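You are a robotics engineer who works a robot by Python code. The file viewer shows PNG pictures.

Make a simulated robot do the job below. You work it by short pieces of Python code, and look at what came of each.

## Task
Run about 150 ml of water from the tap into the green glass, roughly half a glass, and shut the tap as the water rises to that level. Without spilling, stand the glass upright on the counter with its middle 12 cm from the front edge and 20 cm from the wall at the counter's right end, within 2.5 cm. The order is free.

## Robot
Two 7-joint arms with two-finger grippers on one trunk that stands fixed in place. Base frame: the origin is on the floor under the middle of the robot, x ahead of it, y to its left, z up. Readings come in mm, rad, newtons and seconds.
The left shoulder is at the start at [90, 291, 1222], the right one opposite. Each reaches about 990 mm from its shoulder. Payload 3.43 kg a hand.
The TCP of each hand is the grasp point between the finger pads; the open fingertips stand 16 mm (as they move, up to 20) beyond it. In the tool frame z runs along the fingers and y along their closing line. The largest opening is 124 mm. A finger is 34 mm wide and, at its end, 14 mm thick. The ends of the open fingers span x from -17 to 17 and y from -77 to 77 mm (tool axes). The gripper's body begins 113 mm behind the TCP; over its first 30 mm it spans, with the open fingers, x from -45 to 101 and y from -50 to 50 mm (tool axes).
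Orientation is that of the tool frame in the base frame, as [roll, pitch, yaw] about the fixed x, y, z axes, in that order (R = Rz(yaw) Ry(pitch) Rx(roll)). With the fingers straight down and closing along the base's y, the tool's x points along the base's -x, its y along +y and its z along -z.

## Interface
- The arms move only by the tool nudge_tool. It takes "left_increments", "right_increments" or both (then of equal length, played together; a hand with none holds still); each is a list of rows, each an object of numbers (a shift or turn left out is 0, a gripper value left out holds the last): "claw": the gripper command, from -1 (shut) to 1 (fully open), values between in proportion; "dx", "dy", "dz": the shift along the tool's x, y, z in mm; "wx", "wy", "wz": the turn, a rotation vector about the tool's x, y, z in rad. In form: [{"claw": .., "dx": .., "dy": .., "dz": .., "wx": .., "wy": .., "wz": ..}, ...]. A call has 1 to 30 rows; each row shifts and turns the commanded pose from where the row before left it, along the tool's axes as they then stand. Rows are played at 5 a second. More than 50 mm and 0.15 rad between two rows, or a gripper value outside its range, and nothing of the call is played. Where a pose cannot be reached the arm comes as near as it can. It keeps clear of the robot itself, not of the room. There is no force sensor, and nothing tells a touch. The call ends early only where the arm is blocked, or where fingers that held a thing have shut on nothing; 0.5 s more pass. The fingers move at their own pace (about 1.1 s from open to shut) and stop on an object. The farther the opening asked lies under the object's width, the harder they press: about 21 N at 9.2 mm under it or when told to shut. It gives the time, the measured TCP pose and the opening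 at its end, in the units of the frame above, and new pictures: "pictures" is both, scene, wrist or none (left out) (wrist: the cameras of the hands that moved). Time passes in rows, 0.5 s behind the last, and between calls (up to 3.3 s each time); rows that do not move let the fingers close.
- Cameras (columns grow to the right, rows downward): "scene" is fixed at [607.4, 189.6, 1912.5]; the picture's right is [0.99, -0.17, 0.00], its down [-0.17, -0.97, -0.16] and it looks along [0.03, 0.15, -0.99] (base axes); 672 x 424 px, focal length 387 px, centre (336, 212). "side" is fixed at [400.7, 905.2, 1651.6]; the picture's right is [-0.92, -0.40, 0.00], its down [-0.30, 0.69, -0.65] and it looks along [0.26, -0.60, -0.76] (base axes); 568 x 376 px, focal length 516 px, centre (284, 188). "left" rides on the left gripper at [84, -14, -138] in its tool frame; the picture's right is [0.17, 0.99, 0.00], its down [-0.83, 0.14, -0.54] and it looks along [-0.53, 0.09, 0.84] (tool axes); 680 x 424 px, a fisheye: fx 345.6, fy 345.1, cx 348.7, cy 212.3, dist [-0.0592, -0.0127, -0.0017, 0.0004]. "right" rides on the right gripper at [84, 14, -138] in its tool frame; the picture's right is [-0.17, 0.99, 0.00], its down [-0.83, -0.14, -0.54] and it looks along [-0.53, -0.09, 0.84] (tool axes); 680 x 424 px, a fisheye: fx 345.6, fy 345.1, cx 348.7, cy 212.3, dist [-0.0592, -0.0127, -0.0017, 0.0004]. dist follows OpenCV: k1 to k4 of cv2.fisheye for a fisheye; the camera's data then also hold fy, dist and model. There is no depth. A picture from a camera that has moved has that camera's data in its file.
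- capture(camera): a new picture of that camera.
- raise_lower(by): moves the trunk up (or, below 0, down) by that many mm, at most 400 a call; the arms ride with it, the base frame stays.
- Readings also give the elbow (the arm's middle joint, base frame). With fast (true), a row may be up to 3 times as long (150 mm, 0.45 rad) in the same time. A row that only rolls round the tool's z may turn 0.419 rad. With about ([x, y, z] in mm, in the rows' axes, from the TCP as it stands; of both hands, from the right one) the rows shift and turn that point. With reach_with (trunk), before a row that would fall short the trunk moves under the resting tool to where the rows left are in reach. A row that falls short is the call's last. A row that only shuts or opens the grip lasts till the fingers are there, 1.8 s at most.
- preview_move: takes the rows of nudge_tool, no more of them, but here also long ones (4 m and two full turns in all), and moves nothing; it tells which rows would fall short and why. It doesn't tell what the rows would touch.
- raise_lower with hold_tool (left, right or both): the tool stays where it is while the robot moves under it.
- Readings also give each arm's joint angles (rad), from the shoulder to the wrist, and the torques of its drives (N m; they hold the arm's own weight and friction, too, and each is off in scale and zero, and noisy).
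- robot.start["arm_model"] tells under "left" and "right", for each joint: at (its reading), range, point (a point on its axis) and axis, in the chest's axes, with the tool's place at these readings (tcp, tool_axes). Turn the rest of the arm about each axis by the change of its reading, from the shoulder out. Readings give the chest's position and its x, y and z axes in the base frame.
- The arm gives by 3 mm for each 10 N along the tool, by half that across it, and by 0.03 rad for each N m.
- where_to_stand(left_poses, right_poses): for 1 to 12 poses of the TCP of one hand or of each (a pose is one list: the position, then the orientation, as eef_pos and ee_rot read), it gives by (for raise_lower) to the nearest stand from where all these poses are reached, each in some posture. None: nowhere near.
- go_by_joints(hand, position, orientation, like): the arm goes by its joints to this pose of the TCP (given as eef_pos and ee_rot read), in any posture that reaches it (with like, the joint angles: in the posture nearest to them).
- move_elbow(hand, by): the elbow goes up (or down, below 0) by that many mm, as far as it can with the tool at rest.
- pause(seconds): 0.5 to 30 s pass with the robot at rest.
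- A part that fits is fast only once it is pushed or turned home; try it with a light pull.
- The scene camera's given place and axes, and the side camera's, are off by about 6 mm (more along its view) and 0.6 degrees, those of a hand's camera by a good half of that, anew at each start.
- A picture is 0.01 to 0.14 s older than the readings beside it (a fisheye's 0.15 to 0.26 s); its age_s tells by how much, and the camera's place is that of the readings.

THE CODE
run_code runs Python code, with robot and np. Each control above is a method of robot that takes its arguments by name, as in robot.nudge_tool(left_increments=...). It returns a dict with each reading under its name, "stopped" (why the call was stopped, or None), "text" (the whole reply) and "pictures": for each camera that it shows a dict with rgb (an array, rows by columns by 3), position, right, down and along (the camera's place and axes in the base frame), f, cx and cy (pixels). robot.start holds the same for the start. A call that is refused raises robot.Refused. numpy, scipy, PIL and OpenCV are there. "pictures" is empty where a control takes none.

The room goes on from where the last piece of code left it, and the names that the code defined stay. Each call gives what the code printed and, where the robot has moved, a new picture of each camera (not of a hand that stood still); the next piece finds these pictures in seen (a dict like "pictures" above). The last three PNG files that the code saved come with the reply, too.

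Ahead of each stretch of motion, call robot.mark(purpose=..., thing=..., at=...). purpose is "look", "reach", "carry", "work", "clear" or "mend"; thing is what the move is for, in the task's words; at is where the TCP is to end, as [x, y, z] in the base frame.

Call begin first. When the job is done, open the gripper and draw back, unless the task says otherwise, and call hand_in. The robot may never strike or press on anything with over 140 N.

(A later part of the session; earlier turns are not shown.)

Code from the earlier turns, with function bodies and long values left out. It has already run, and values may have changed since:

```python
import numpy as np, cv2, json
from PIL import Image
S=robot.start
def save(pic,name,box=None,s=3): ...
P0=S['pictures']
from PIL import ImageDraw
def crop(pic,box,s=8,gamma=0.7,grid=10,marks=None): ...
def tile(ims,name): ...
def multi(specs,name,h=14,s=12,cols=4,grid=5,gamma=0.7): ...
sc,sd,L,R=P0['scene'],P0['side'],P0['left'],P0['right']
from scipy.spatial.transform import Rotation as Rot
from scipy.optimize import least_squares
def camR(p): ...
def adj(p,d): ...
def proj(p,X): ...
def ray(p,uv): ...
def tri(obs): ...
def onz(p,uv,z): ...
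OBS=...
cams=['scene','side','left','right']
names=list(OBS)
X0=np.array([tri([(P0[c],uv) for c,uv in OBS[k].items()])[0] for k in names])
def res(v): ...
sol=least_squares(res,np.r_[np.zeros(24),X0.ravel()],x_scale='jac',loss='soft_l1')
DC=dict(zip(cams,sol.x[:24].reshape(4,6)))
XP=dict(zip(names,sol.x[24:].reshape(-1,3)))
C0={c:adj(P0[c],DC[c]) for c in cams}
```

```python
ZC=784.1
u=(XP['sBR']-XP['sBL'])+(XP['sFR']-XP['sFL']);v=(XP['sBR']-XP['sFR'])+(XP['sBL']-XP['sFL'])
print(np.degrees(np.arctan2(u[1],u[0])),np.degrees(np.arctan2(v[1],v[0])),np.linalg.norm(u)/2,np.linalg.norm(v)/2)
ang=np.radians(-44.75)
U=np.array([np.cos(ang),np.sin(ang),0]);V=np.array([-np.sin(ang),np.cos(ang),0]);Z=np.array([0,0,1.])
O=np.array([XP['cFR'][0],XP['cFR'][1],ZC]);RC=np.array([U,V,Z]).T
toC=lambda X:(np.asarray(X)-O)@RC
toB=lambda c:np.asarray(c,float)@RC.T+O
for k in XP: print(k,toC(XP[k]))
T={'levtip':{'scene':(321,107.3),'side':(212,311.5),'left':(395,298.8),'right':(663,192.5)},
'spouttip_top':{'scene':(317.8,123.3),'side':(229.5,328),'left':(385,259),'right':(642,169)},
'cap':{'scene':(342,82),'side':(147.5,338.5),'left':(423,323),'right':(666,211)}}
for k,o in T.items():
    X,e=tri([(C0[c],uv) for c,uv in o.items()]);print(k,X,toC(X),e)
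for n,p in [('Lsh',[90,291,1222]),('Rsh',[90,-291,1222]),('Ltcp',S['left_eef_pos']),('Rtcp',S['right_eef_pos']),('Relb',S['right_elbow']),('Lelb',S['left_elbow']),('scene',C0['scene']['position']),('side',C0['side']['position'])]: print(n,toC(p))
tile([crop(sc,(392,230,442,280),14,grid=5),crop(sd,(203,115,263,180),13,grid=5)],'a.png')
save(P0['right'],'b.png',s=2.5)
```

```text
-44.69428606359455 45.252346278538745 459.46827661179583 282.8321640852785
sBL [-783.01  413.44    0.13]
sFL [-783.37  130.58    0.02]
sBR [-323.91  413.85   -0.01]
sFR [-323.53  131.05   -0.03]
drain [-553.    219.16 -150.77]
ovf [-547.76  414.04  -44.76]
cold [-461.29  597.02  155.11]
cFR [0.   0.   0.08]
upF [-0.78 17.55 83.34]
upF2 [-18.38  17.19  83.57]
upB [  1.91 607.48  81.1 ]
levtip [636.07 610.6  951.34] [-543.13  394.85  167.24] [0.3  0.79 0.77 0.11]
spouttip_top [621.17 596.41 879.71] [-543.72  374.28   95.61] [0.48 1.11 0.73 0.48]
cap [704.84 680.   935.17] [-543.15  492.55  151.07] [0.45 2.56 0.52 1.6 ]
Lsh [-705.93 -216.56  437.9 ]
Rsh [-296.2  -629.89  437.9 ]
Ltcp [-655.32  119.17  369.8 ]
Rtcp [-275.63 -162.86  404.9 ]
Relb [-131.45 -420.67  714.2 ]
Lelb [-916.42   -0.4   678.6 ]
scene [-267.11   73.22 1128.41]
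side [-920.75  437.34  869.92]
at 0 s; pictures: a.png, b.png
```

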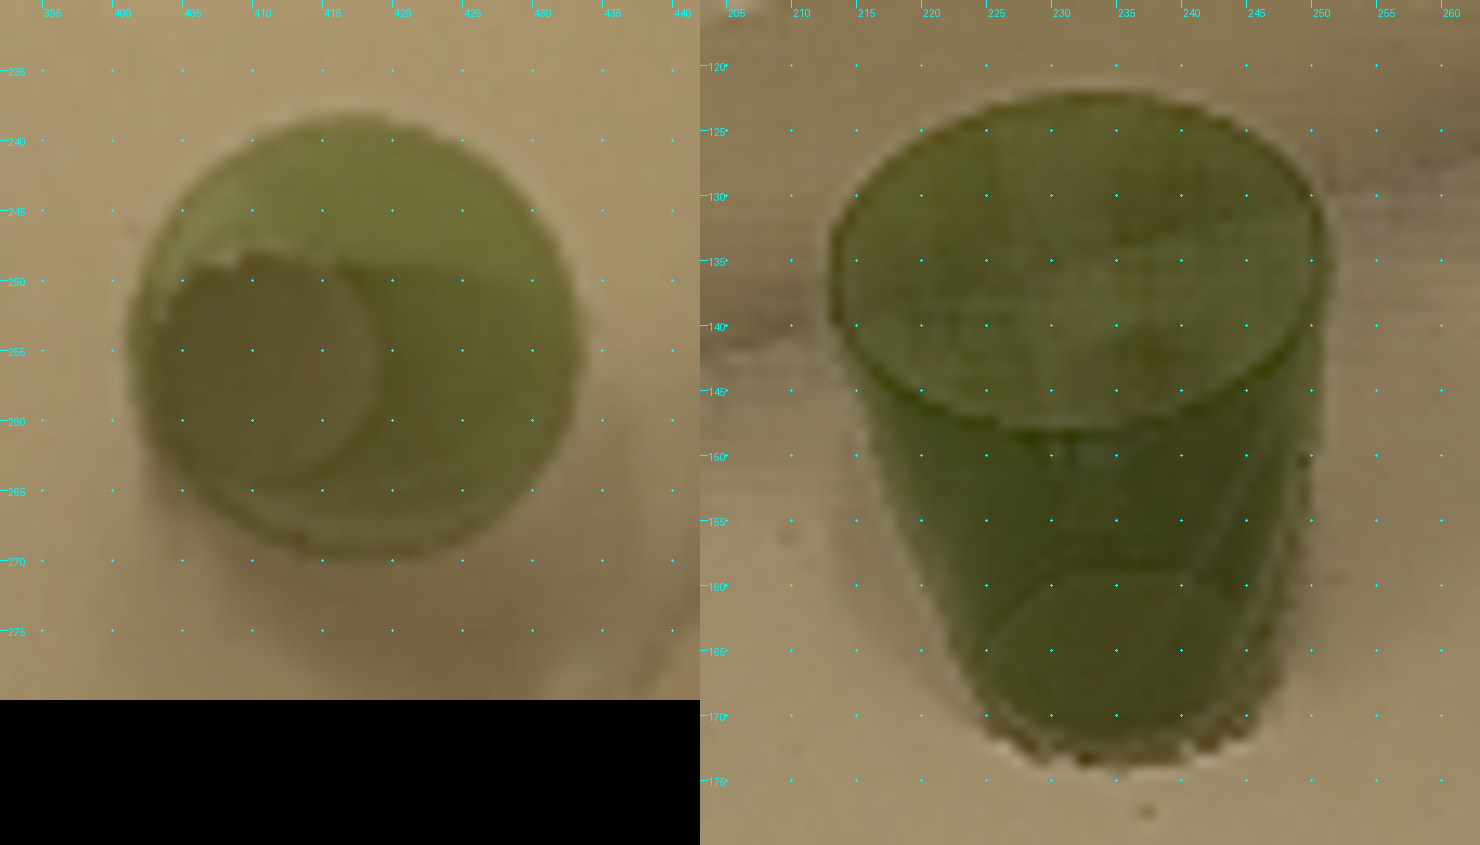

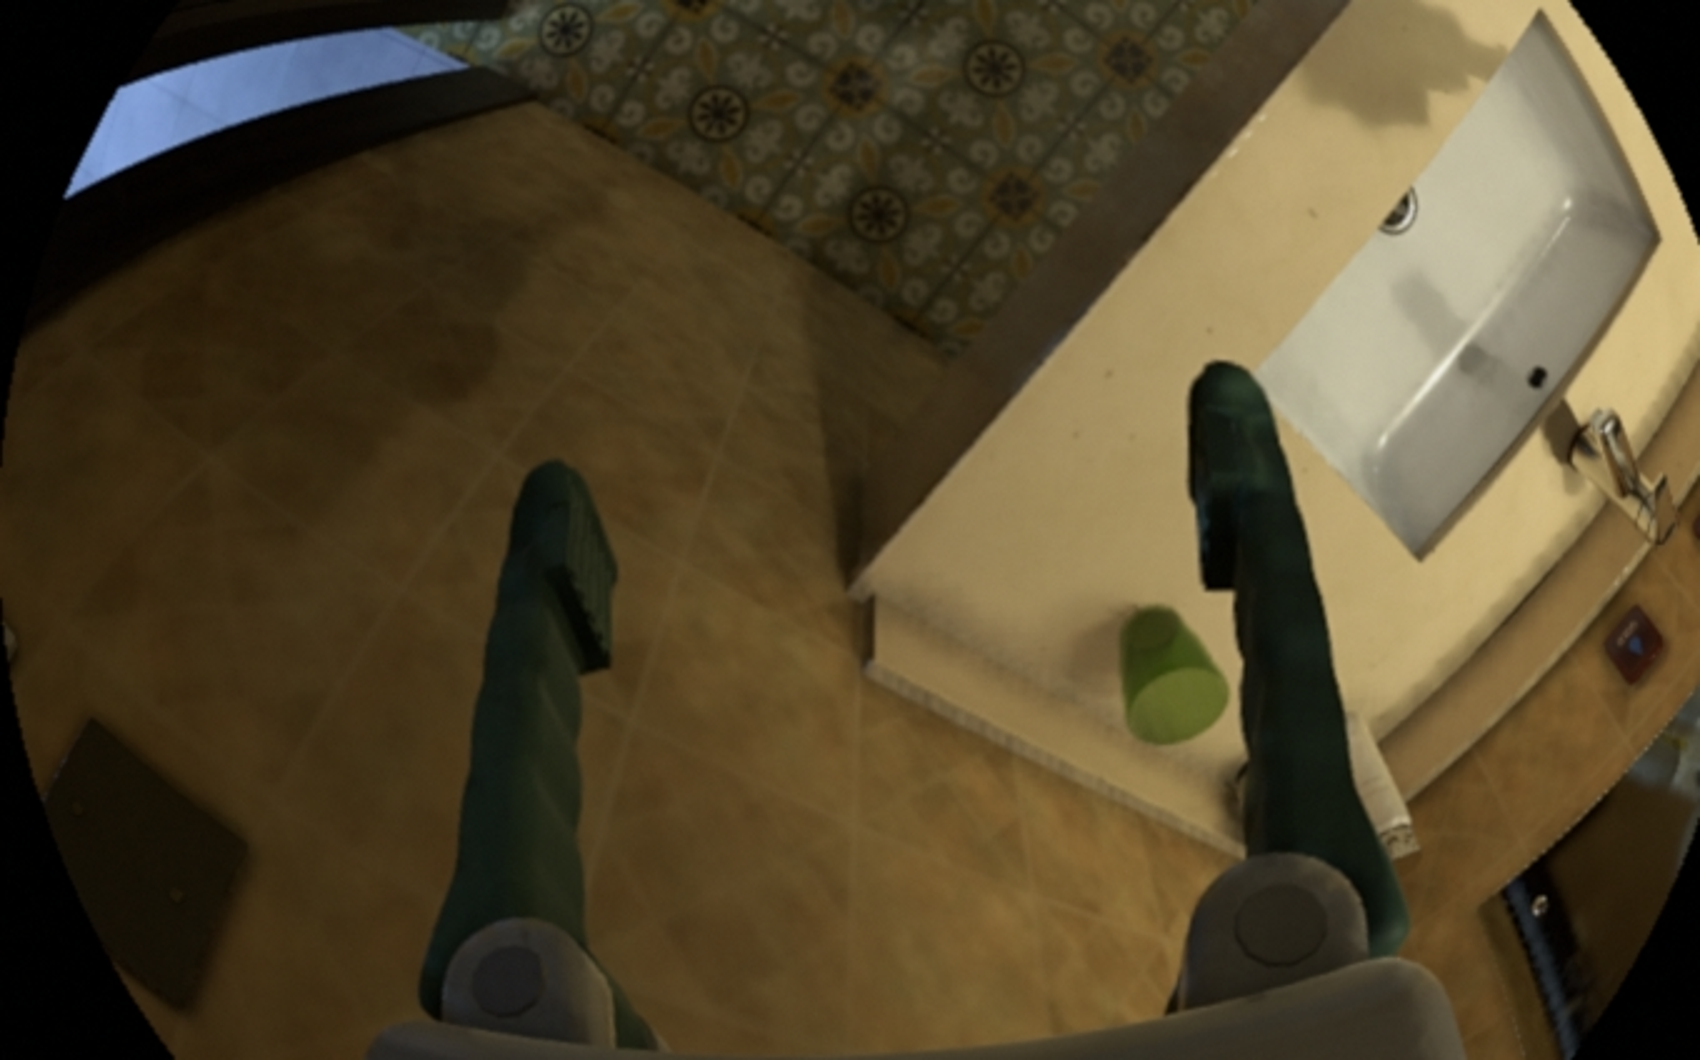

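```python
th=np.linspace(0,2*np.pi,720,endpoint=False)
def circ(c,r,Rm=np.eye(3),n=None):
    t=th if n is None else np.linspace(0,2*np.pi,n,endpoint=False)
    return np.asarray(c)+np.stack([r*np.cos(t),r*np.sin(t),0*t],1)@Rm.T
rim={'scene':[(401,255),(433.7,254),(417,238.1),(418,270.2),(405.5,242.5),(429,243),(429.3,265)],
'side':[(212.7,136.5),(251.8,134),(233.5,121.8),(231,148.6),(220,125.3),(245,124.7),(245,143.8),(217,144.3)],
'right':[(491.8,277),(465,297.8),(476,266.7),(450.5,288),(482,292),(460,271.8)]}
base={'side':[(235,174.2),(228,173),(243,172.3),(224.5,170.3)],'right':[(462,241.8),(455,243.8),(469,243.3),(449.5,249)]}
inb={'scene':[(419.2,256),(411,248.2),(410,265),(402.8,256)],'side':[(235,158.7),(226,163),(235,171.5),(244,163)],'right':[(458,260.8),(467,257.5)]}
def dist_c(p,c,r,pts):
    q=proj(p,circ(c,r));cen=q.mean(0);out=[]
    for uv in pts:
        d=np.linalg.norm(q-uv,axis=1);i=d.argmin()
        t=q[(i+1)%720]-q[i-1];n=np.array([t[1],-t[0]]);n/=np.linalg.norm(n)
        out.append(n@(uv-q[i]))
    return out
def rs(v):
    r=[]
    for c in rim:r+=dist_c(C0[c],[v[0],v[1],ZC+v[2]],v[3],rim[c])
    for c in base:r+=dist_c(C0[c],[v[0],v[1],ZC],v[4],base[c])
    for c in inb:r+=dist_c(C0[c],[v[0],v[1],ZC+v[5]],v[6],inb[c])
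    return r
s=least_squares(rs,[850,200,100,40,28,6,25],diff_step=1e-4)
print(s.x,np.array(s.fun));G=s.x
print(toC([G[0],G[1],ZC]))
def gm(p): return np.r_[proj(p,circ([G[0],G[1],ZC+G[2]],G[3],n=40)),proj(p,circ([G[0],G[1],ZC],G[4],n=40)),proj(p,circ([G[0],G[1],ZC+G[2]/2],(G[3]+G[4])/2,n=40))]
tile([crop(sc,(395,230,440,280),10,marks=gm(C0['scene'])),crop(sd,(205,115,260,180),10,marks=gm(C0['side'])),crop(R,(440,235,500,305),10,marks=gm(C0['right']))],'a.png')
```

```text
[821.86 192.92  98.29  42.22  25.54   4.69  22.75] [-0.54 -0.31 -0.22  0.16 -0.59 -0.45  0.29  0.17 -0.31 -0.27  0.2  -0.11 -0.22  0.88  0.2   0.06  0.56  0.11  0.2   0.66 -0.44  0.16 -0.15 -0.58 -0.5   0.52
  0.57 -0.33  0.39 -0.51  0.52 -1.55 -0.15  0.9   0.4   0.57  0.5  -0.24 -0.46]
[-117.13  229.02    0.  ]
at 0 s; pictures: a.png
```

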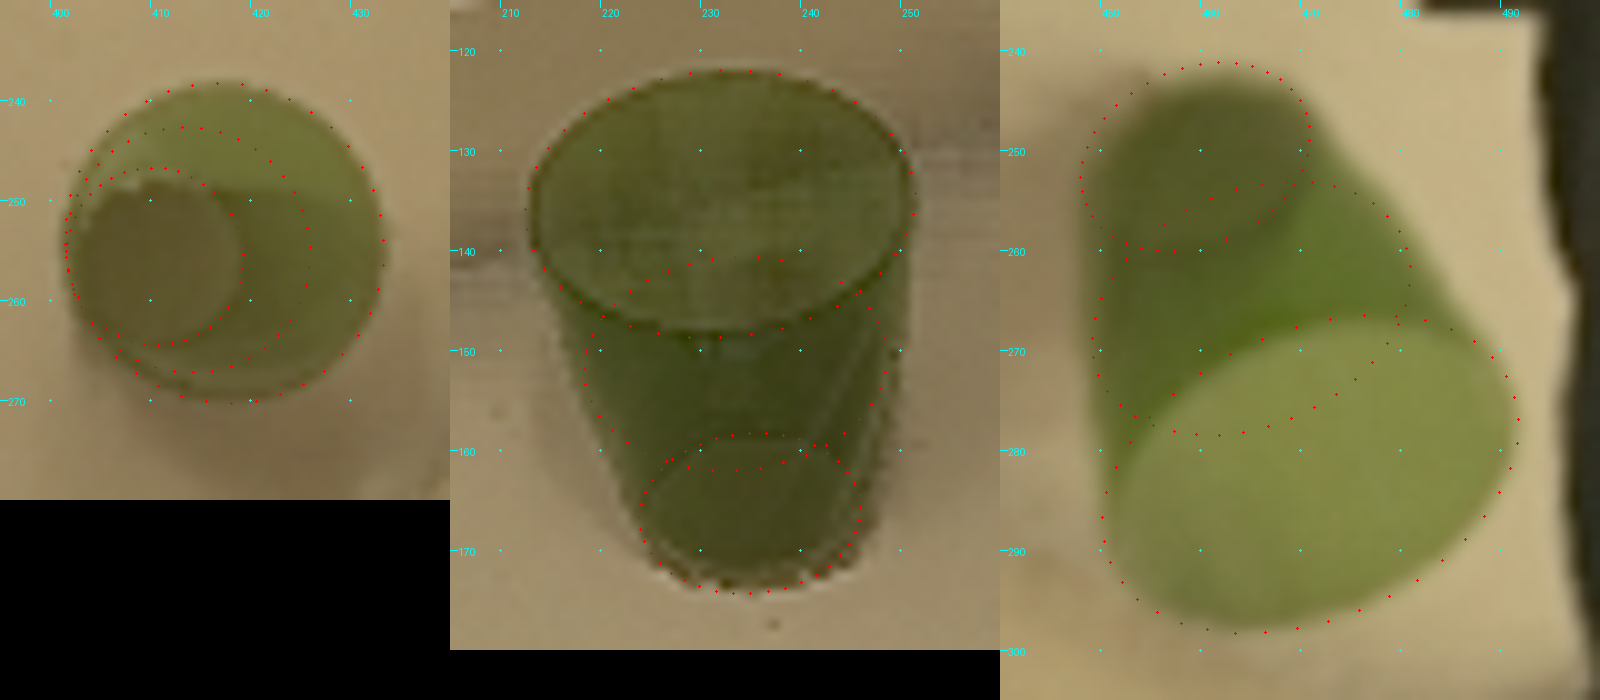

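```python
def Rtool(yaw,pitch,roll=0):
    # fingers point along yaw (deg, base), pitched down; tool x up
    y=np.radians(yaw);p=np.radians(pitch)
    z=np.array([np.cos(y)*np.cos(p),np.sin(y)*np.cos(p),-np.sin(p)])
    x=np.array([np.cos(y)*np.sin(p),np.sin(y)*np.sin(p),np.cos(p)])
    return np.array([x,np.cross(z,x),z]).T@Rot.from_rotvec([0,0,np.radians(roll)]).as_matrix()
def pose(p,Rm): return [float(a) for a in list(p)+list(Rot.from_matrix(Rm).as_euler('xyz'))]
pf=toB([-544,366,20]);print(pf)
import time
for pitch in (10,20,30,40):
    for yaw in (45,60,75):
        t=time.time()
        try:
            r=robot.where_to_stand(right_poses=[pose(pf,Rtool(yaw,pitch))])
            print(pitch,yaw,r['text'],round(time.time()-t,1))
        except robot.Refused as e: print(pitch,yaw,'ref',e)
print(r.keys())
```

```text
[615.14 590.72 804.1 ]
10 45 by: None 0.1
10 60 by: None 0.1
10 75 by: None 0.1
20 45 by: None 0.1
20 60 by: None 0.1
20 75 by: None 0.1
30 45 by: None 0.1
30 60 by: None 0.1
30 75 by: None 0.1
40 45 by: None 0.1
40 60 by: None 0.1
40 75 by: None 0.1
dict_keys(['stopped', 'text', 'by', 'pictures'])
at 0 s; pictures: scene, side
```

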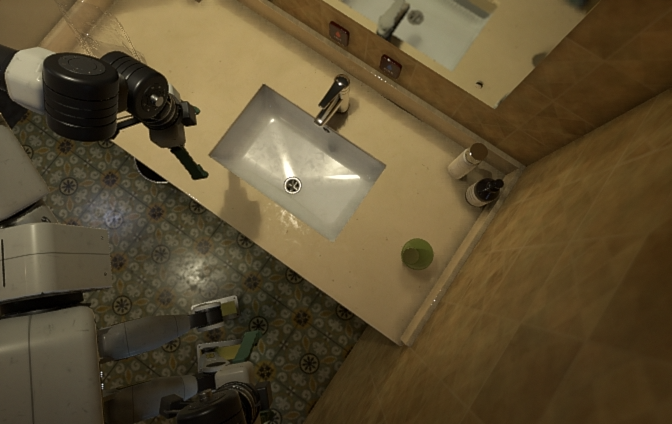

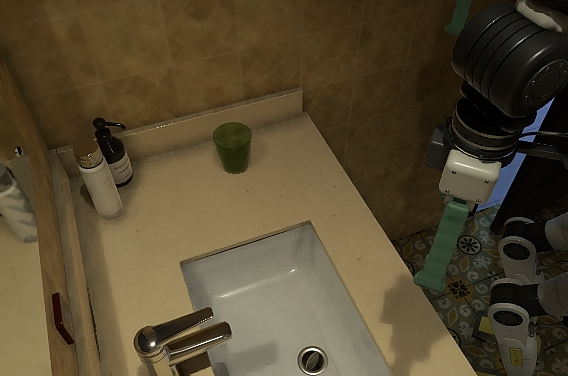

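```python
def wts(**k):
    try: return robot.where_to_stand(**k)['by']
    except robot.Refused as e: return 'ref'
sh=np.array([90,-291,1222.])
for nm,tg in [('spout',toB([-544,366,20])),('lever',toB([-543,400,167])),('hi',toB([-543,400,300]))]:
    d=tg-sh;d[2]=0;D=np.linalg.norm(d);d/=D;yaw=np.degrees(np.arctan2(d[1],d[0]))
    print(nm,D,yaw)
    for pitch in (-10,0,10,20,30,45):
        out=[]
        for back in range(0,260,10):
            b=wts(right_poses=[pose(tg-d*back,Rtool(yaw,pitch))])
            if b is not None: out.append((back,b))
        print(pitch,out)
```

```text
spout 1026.256757224716 59.2228822758308
-10 [(210, -300.0), (220, -300.0), (230, -200.0), (240, -200.0), (250, -200.0)]
solution.py:74: UserWarning: Gimbal lock detected. Setting third angle to zero since it is not possible to uniquely determine all angles.
0 [(180, -200.0), (190, -200.0), (200, -200.0), (210, -200.0), (220, -200.0), (230, -200.0), (240, -200.0), (250, -200.0)]
10 [(180, -200.0), (190, -200.0), (200, -200.0), (210, -200.0), (220, -200.0), (230, -200.0), (240, -200.0), (250, -100.0)]
20 [(190, -100.0), (200, -100.0), (210, -200.0), (220, -200.0), (230, -200.0), (240, -100.0), (250, -100.0)]
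30 [(200, -100.0), (210, -100.0), (220, -100.0), (230, -100.0), (240, -100.0), (250, -100.0)]
45 []
lever 1059.0490273765113 58.72621986280658
-10 [(230, -200.0), (240, -200.0), (250, -100.0)]
0 [(210, -100.0), (220, -100.0), (230, -100.0), (240, -100.0), (250, -100.0)]
10 [(200, 0.0), (210, -100.0), (220, -100.0), (230, -100.0), (240, -100.0), (250, -100.0)]
20 [(220, 0.0), (230, 0.0), (240, -100.0), (250, -100.0)]
30 [(250, 0.0)]
45 []
hi 1059.0490273765113 58.72621986280658
-10 [(220, -100.0), (230, -100.0), (240, -100.0), (250, 0.0)]
0 [(210, 0.0), (220, 0.0), (230, 0.0), (240, 0.0), (250, 0.0)]
10 [(210, 0.0), (220, 0.0), (230, 0.0), (240, 0.0), (250, 0.0)]
20 [(220, 100.0), (230, 100.0), (240, 0.0), (250, 0.0)]
30 []
45 []
at 0 s; pictures: scene, side
```

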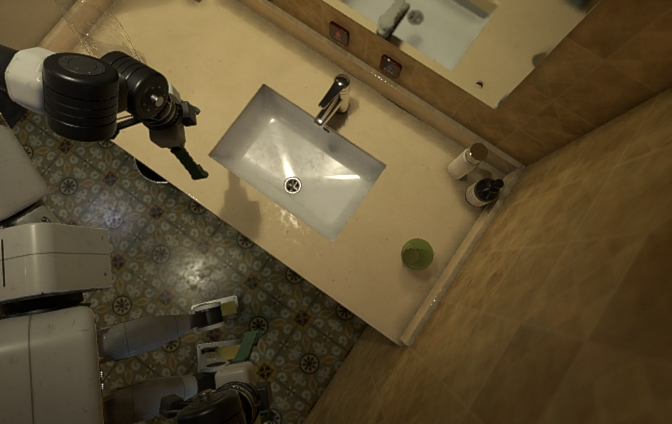

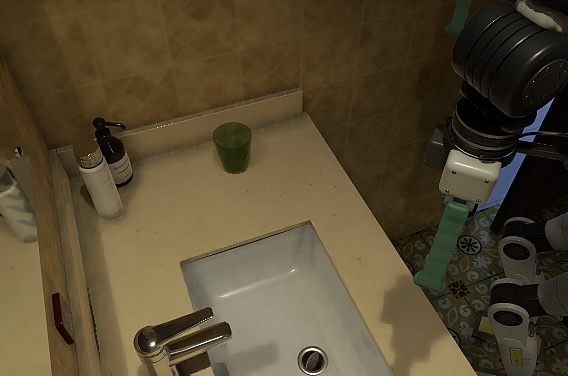

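```python
import warnings;warnings.filterwarnings('ignore')
def enh(pic,box,lo=None,hi=None):
    q=dict(pic);a=np.asarray(pic['rgb']).astype(np.float32)
    s=a[box[1]:box[3],box[0]:box[2]]
    if lo is None: lo,hi=np.percentile(s,[3,97])
    q['rgb']=((a-lo)/(hi-lo)*255).clip(0,255);return q
b=(200,75,395,250);crop(enh(sc,b),b,7,gamma=1).save('a.png')
b=(170,210,400,376);crop(enh(sd,b),b,7,gamma=1).save('b.png')
b=(215,25,510,295);crop(enh(L,b),b,5,gamma=1).save('c.png')
```

```text
at 0 s; pictures: a.png, b.png, c.png
```

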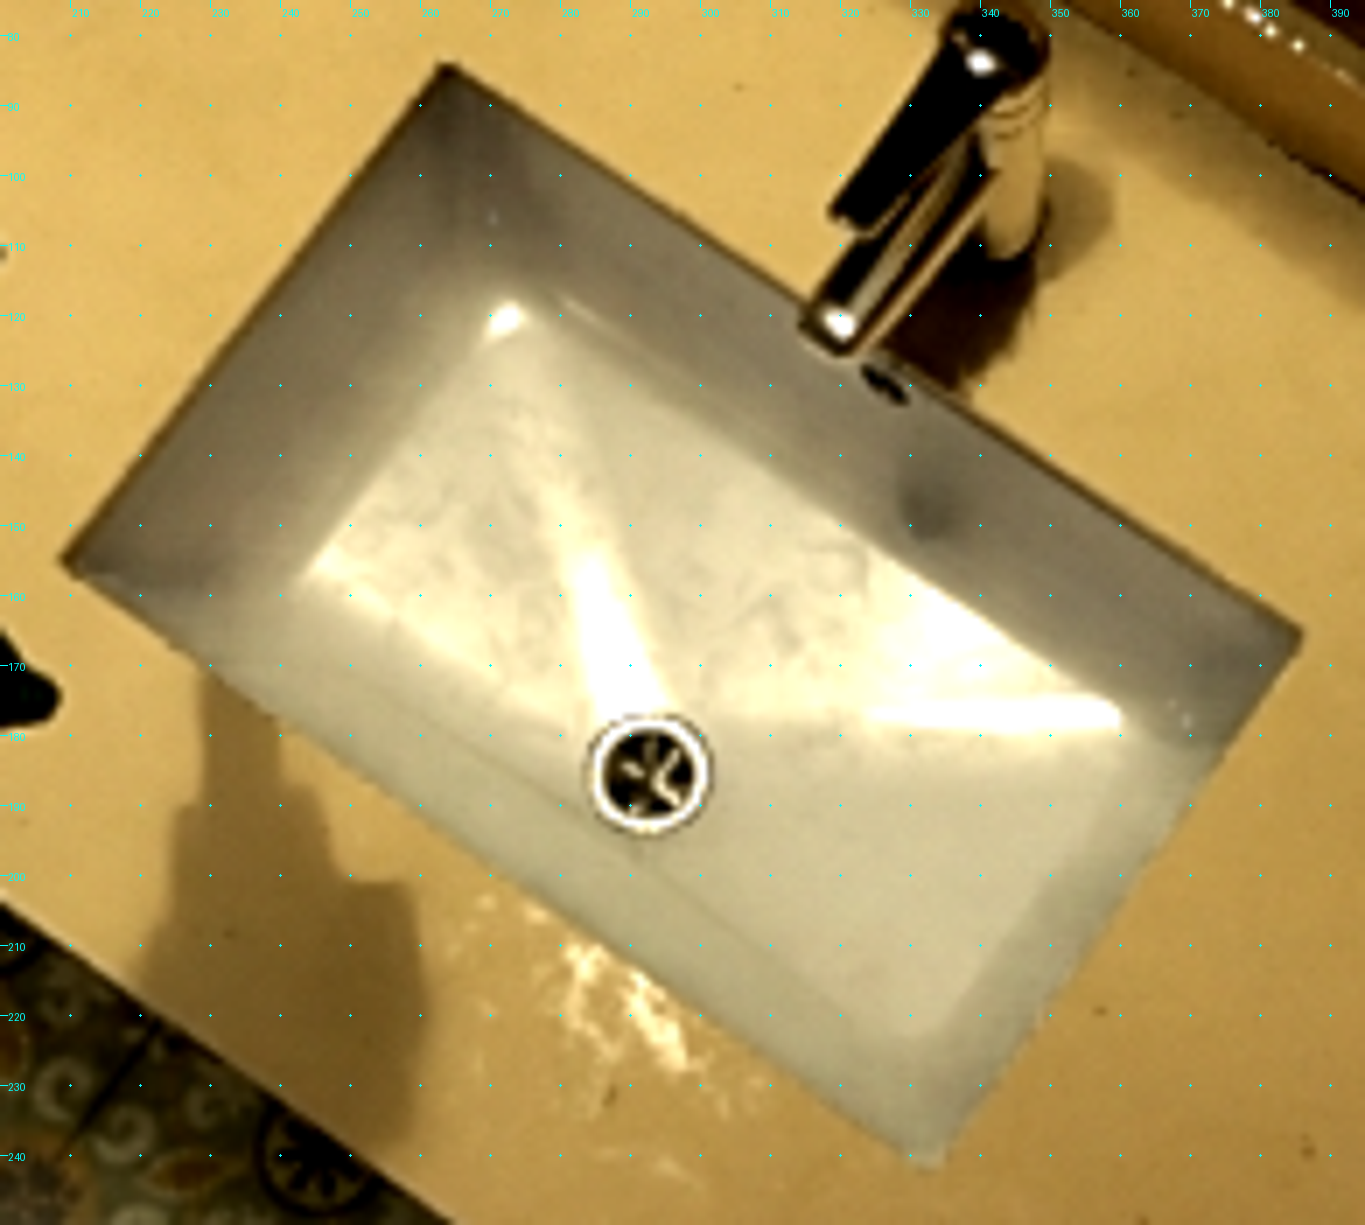

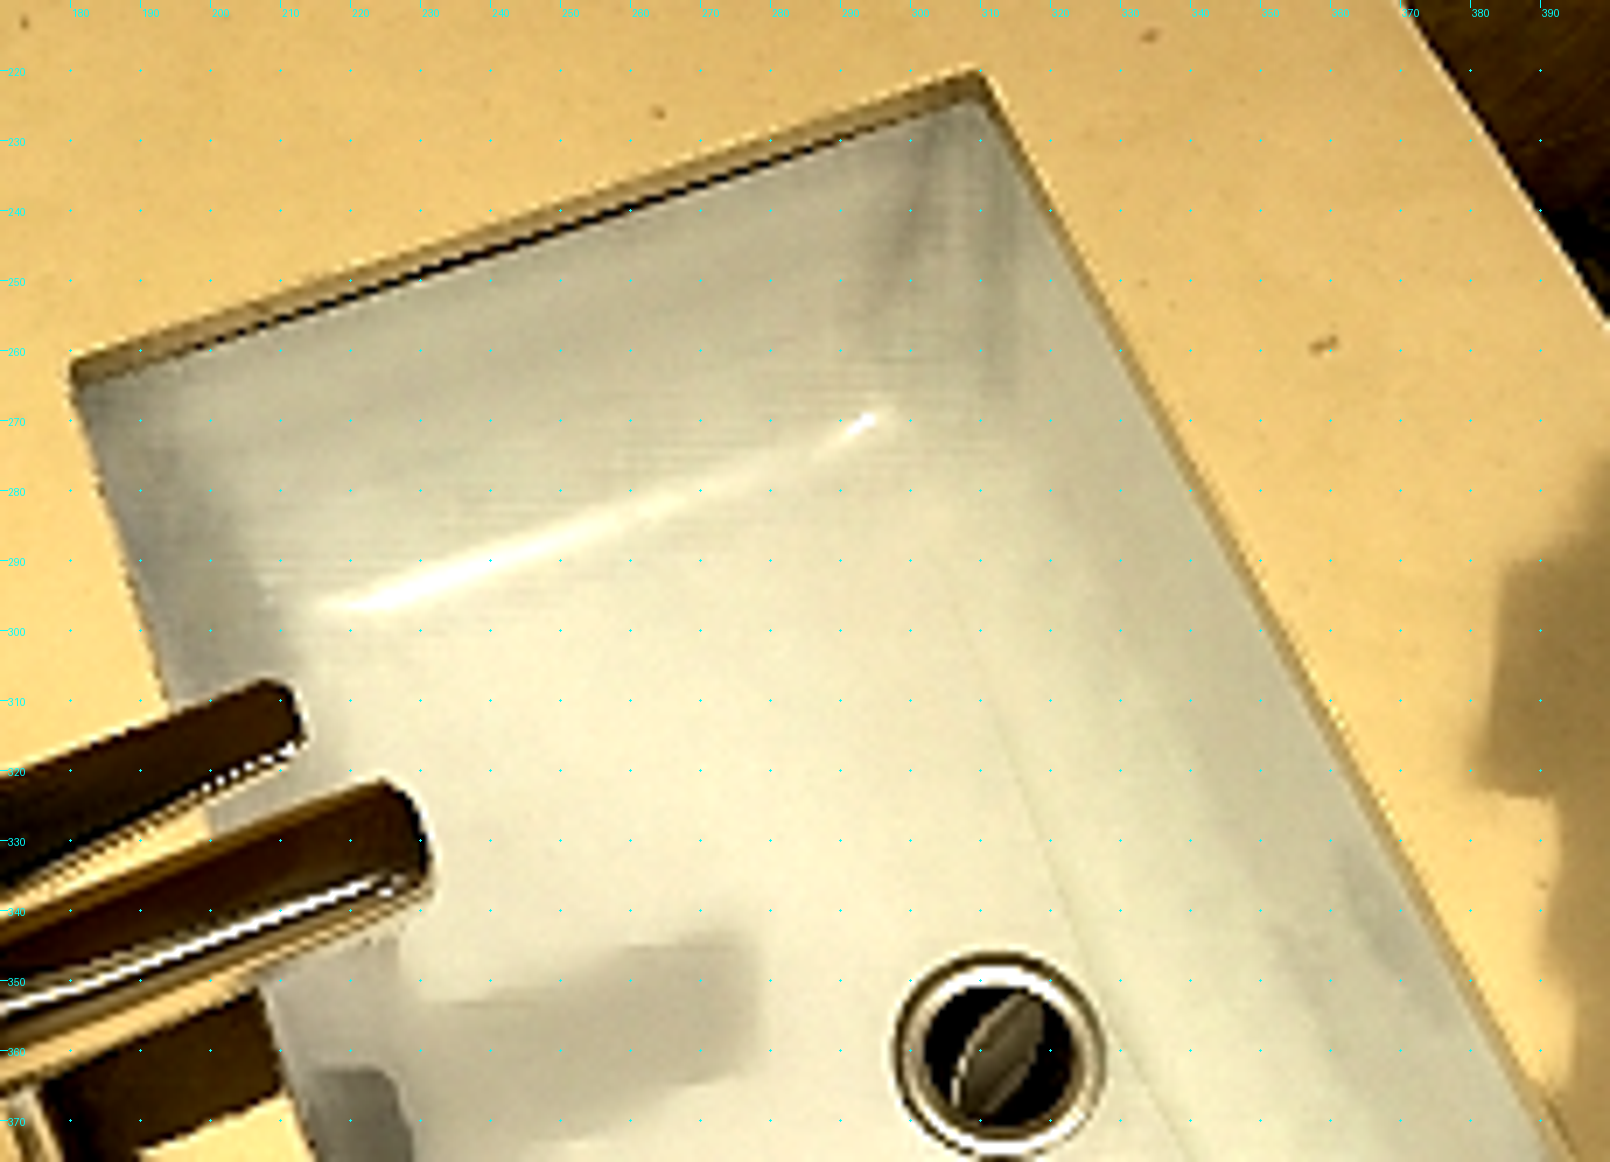

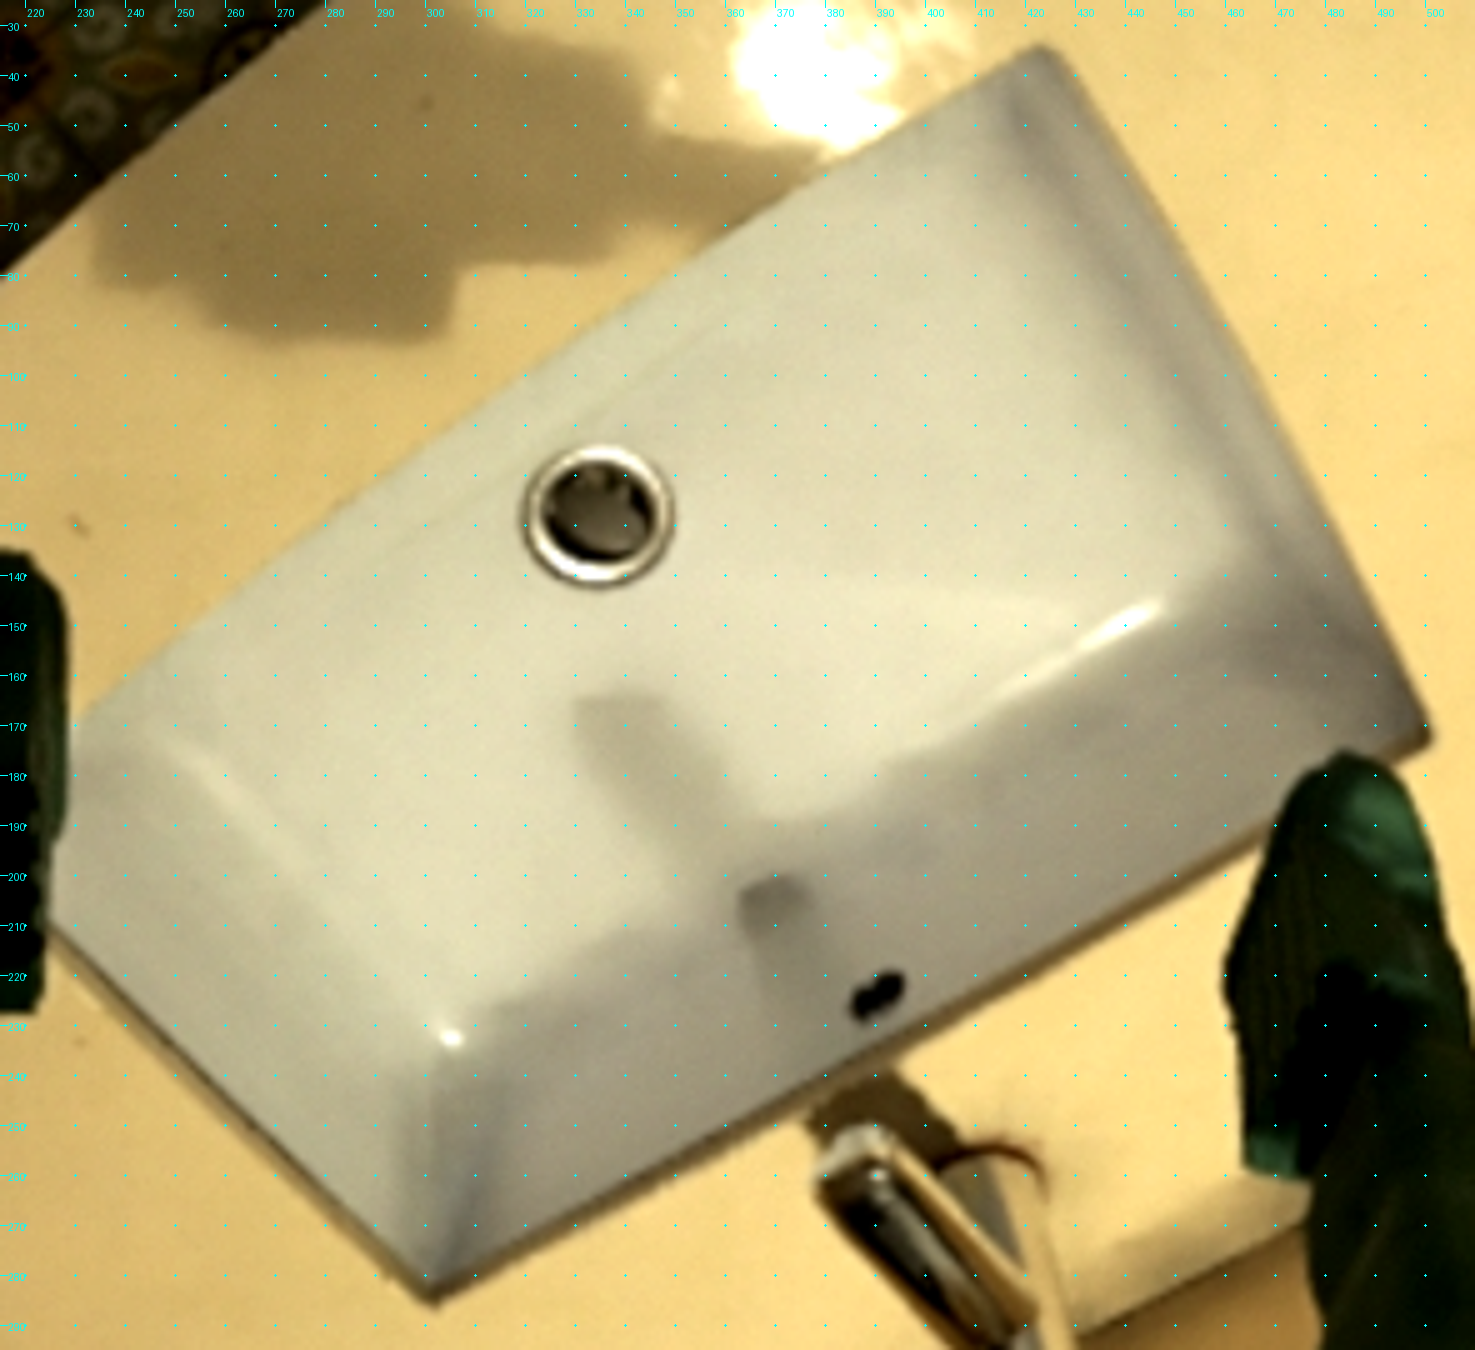

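```python
b=(520,60,670,230);crop(enh(R,b,90,210),b,7,gamma=1).save('a.png')
T={'sh1a':{'side':(277,342.5),'left':(329.5,165)},
'sh1b':{'side':(279,362),'left':(347,163.5)},
'sh2':{'side':(226,364),'left':(362.5,204)},
'sh2b':{'side':(215,362.5),'left':(363.5,211)},
'sh2c':{'scene':(332.7,148),'left':(369,205.5),'side':(222,371)},
'base':{'scene':(338,111.3),'left':(409,255.5),'right':(629,177)},
}
for k,o in T.items():
    X,e=tri([(C0[c],uv) for c,uv in o.items()]);print(k,X,toC(X),e)
for z in (-120,-130,-140):
    print(z,[toC(onz(C0['scene'],uv,ZC+z)) for uv in [(320,149),(300,137),(340,162),(272,120),(358,177)]])
    print(z,[toC(onz(C0['left'],uv,ZC+z)) for uv in [(380,187),(400,176),(330,213),(440,149),(305,232)]])
    print(z,[toC(onz(C0['side'],uv,ZC+z)) for uv in [(227,345),(213,305)]])
```

```text
sh1a [583.26 493.34 650.27] [-498.08  274.4  -133.83] [0.95 0.91]
sh1b [565.6  529.67 659.41] [-536.2   287.76 -124.69] [1.45 1.36]
sh2 [656.98 576.82 660.16] [-504.49  385.58 -123.94] [0.12 0.1 ]
sh2b [678.13 582.33 656.12] [-493.35  404.39 -127.98] [0.87 0.76]
sh2c [659.26 591.53 657.84] [-513.24  397.64 -126.26] [0.17 0.19 0.39]
base [694.59 669.49 774.84] [-543.02  477.87   -9.26] [1.4  2.55 2.92]
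-120 [array([-544.4,  369.1, -120. ]), array([-623.81,  364.8 , -120.  ]), array([-463.82,  370.54, -120.  ]), array([-736.75,  359.27, -120.  ]), array([-385.68,  362.58, -120.  ])]
-120 [array([-559.  ,  370.47, -120.  ]), array([-606.91,  372.78, -120.  ]), array([-435.91,  361.07, -120.  ]), array([-707.14,  367.47, -120.  ]), array([-358.8 ,  368.64, -120.  ])]
-120 [array([-469.43,  371.99, -120.  ]), array([-373.56,  372.13, -120.  ])]
-130 [array([-546.62,  371.47, -130.  ]), array([-626.67,  367.13, -130.  ]), array([-465.39,  372.92, -130.  ]), array([-740.52,  361.56, -130.  ]), array([-386.63,  364.9 , -130.  ])]
-130 [array([-556.72,  375.56, -130.  ]), array([-605.39,  377.9 , -130.  ]), array([-431.66,  366.  , -130.  ]), array([-707.21,  372.5 , -130.  ]), array([-353.33,  373.7 , -130.  ])]
-130 [array([-464.87,  371.33, -130.  ]), array([-368.03,  371.48, -130.  ])]
-140 [array([-548.85,  373.84, -140.  ]), array([-629.53,  369.47, -140.  ]), array([-466.97,  375.31, -140.  ]), array([-744.28,  363.85, -140.  ]), array([-387.58,  367.22, -140.  ])]
-140 [array([-554.43,  380.64, -140.  ]), array([-603.87,  383.02, -140.  ]), array([-427.42,  370.94, -140.  ]), array([-707.29,  377.54, -140.  ]), array([-347.86,  378.75, -140.  ])]
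-140 [array([-460.31,  370.67, -140.  ]), array([-362.5 ,  370.82, -140.  ])]
at 0 s; pictures: a.png
```

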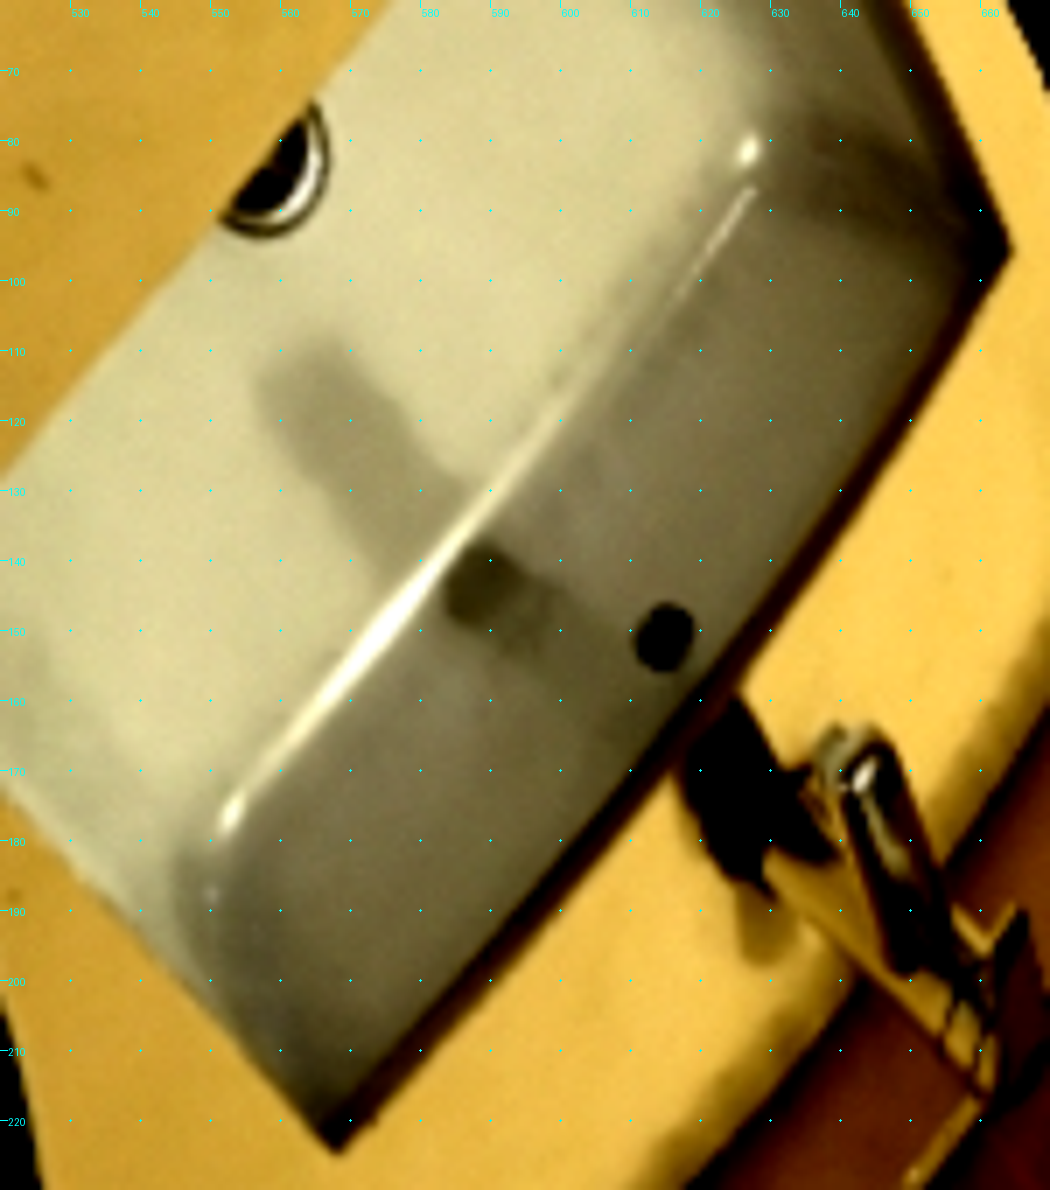

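```python
tile([crop(R,(150,170,290,424),4.5,gamma=0.45),crop(R,(450,130,590,424),4.5,gamma=0.45)],'a.png')
tile([crop(R,(190,175,260,285),10,gamma=0.4),crop(R,(460,135,530,245),10,gamma=0.4)],'b.png')
tile([crop(sd,(400,100,540,300),5,gamma=0.6),crop(sc,(130,80,230,190),8,gamma=0.5)],'c.png')
```

```text
at 0 s; pictures: a.png, b.png, c.png
```

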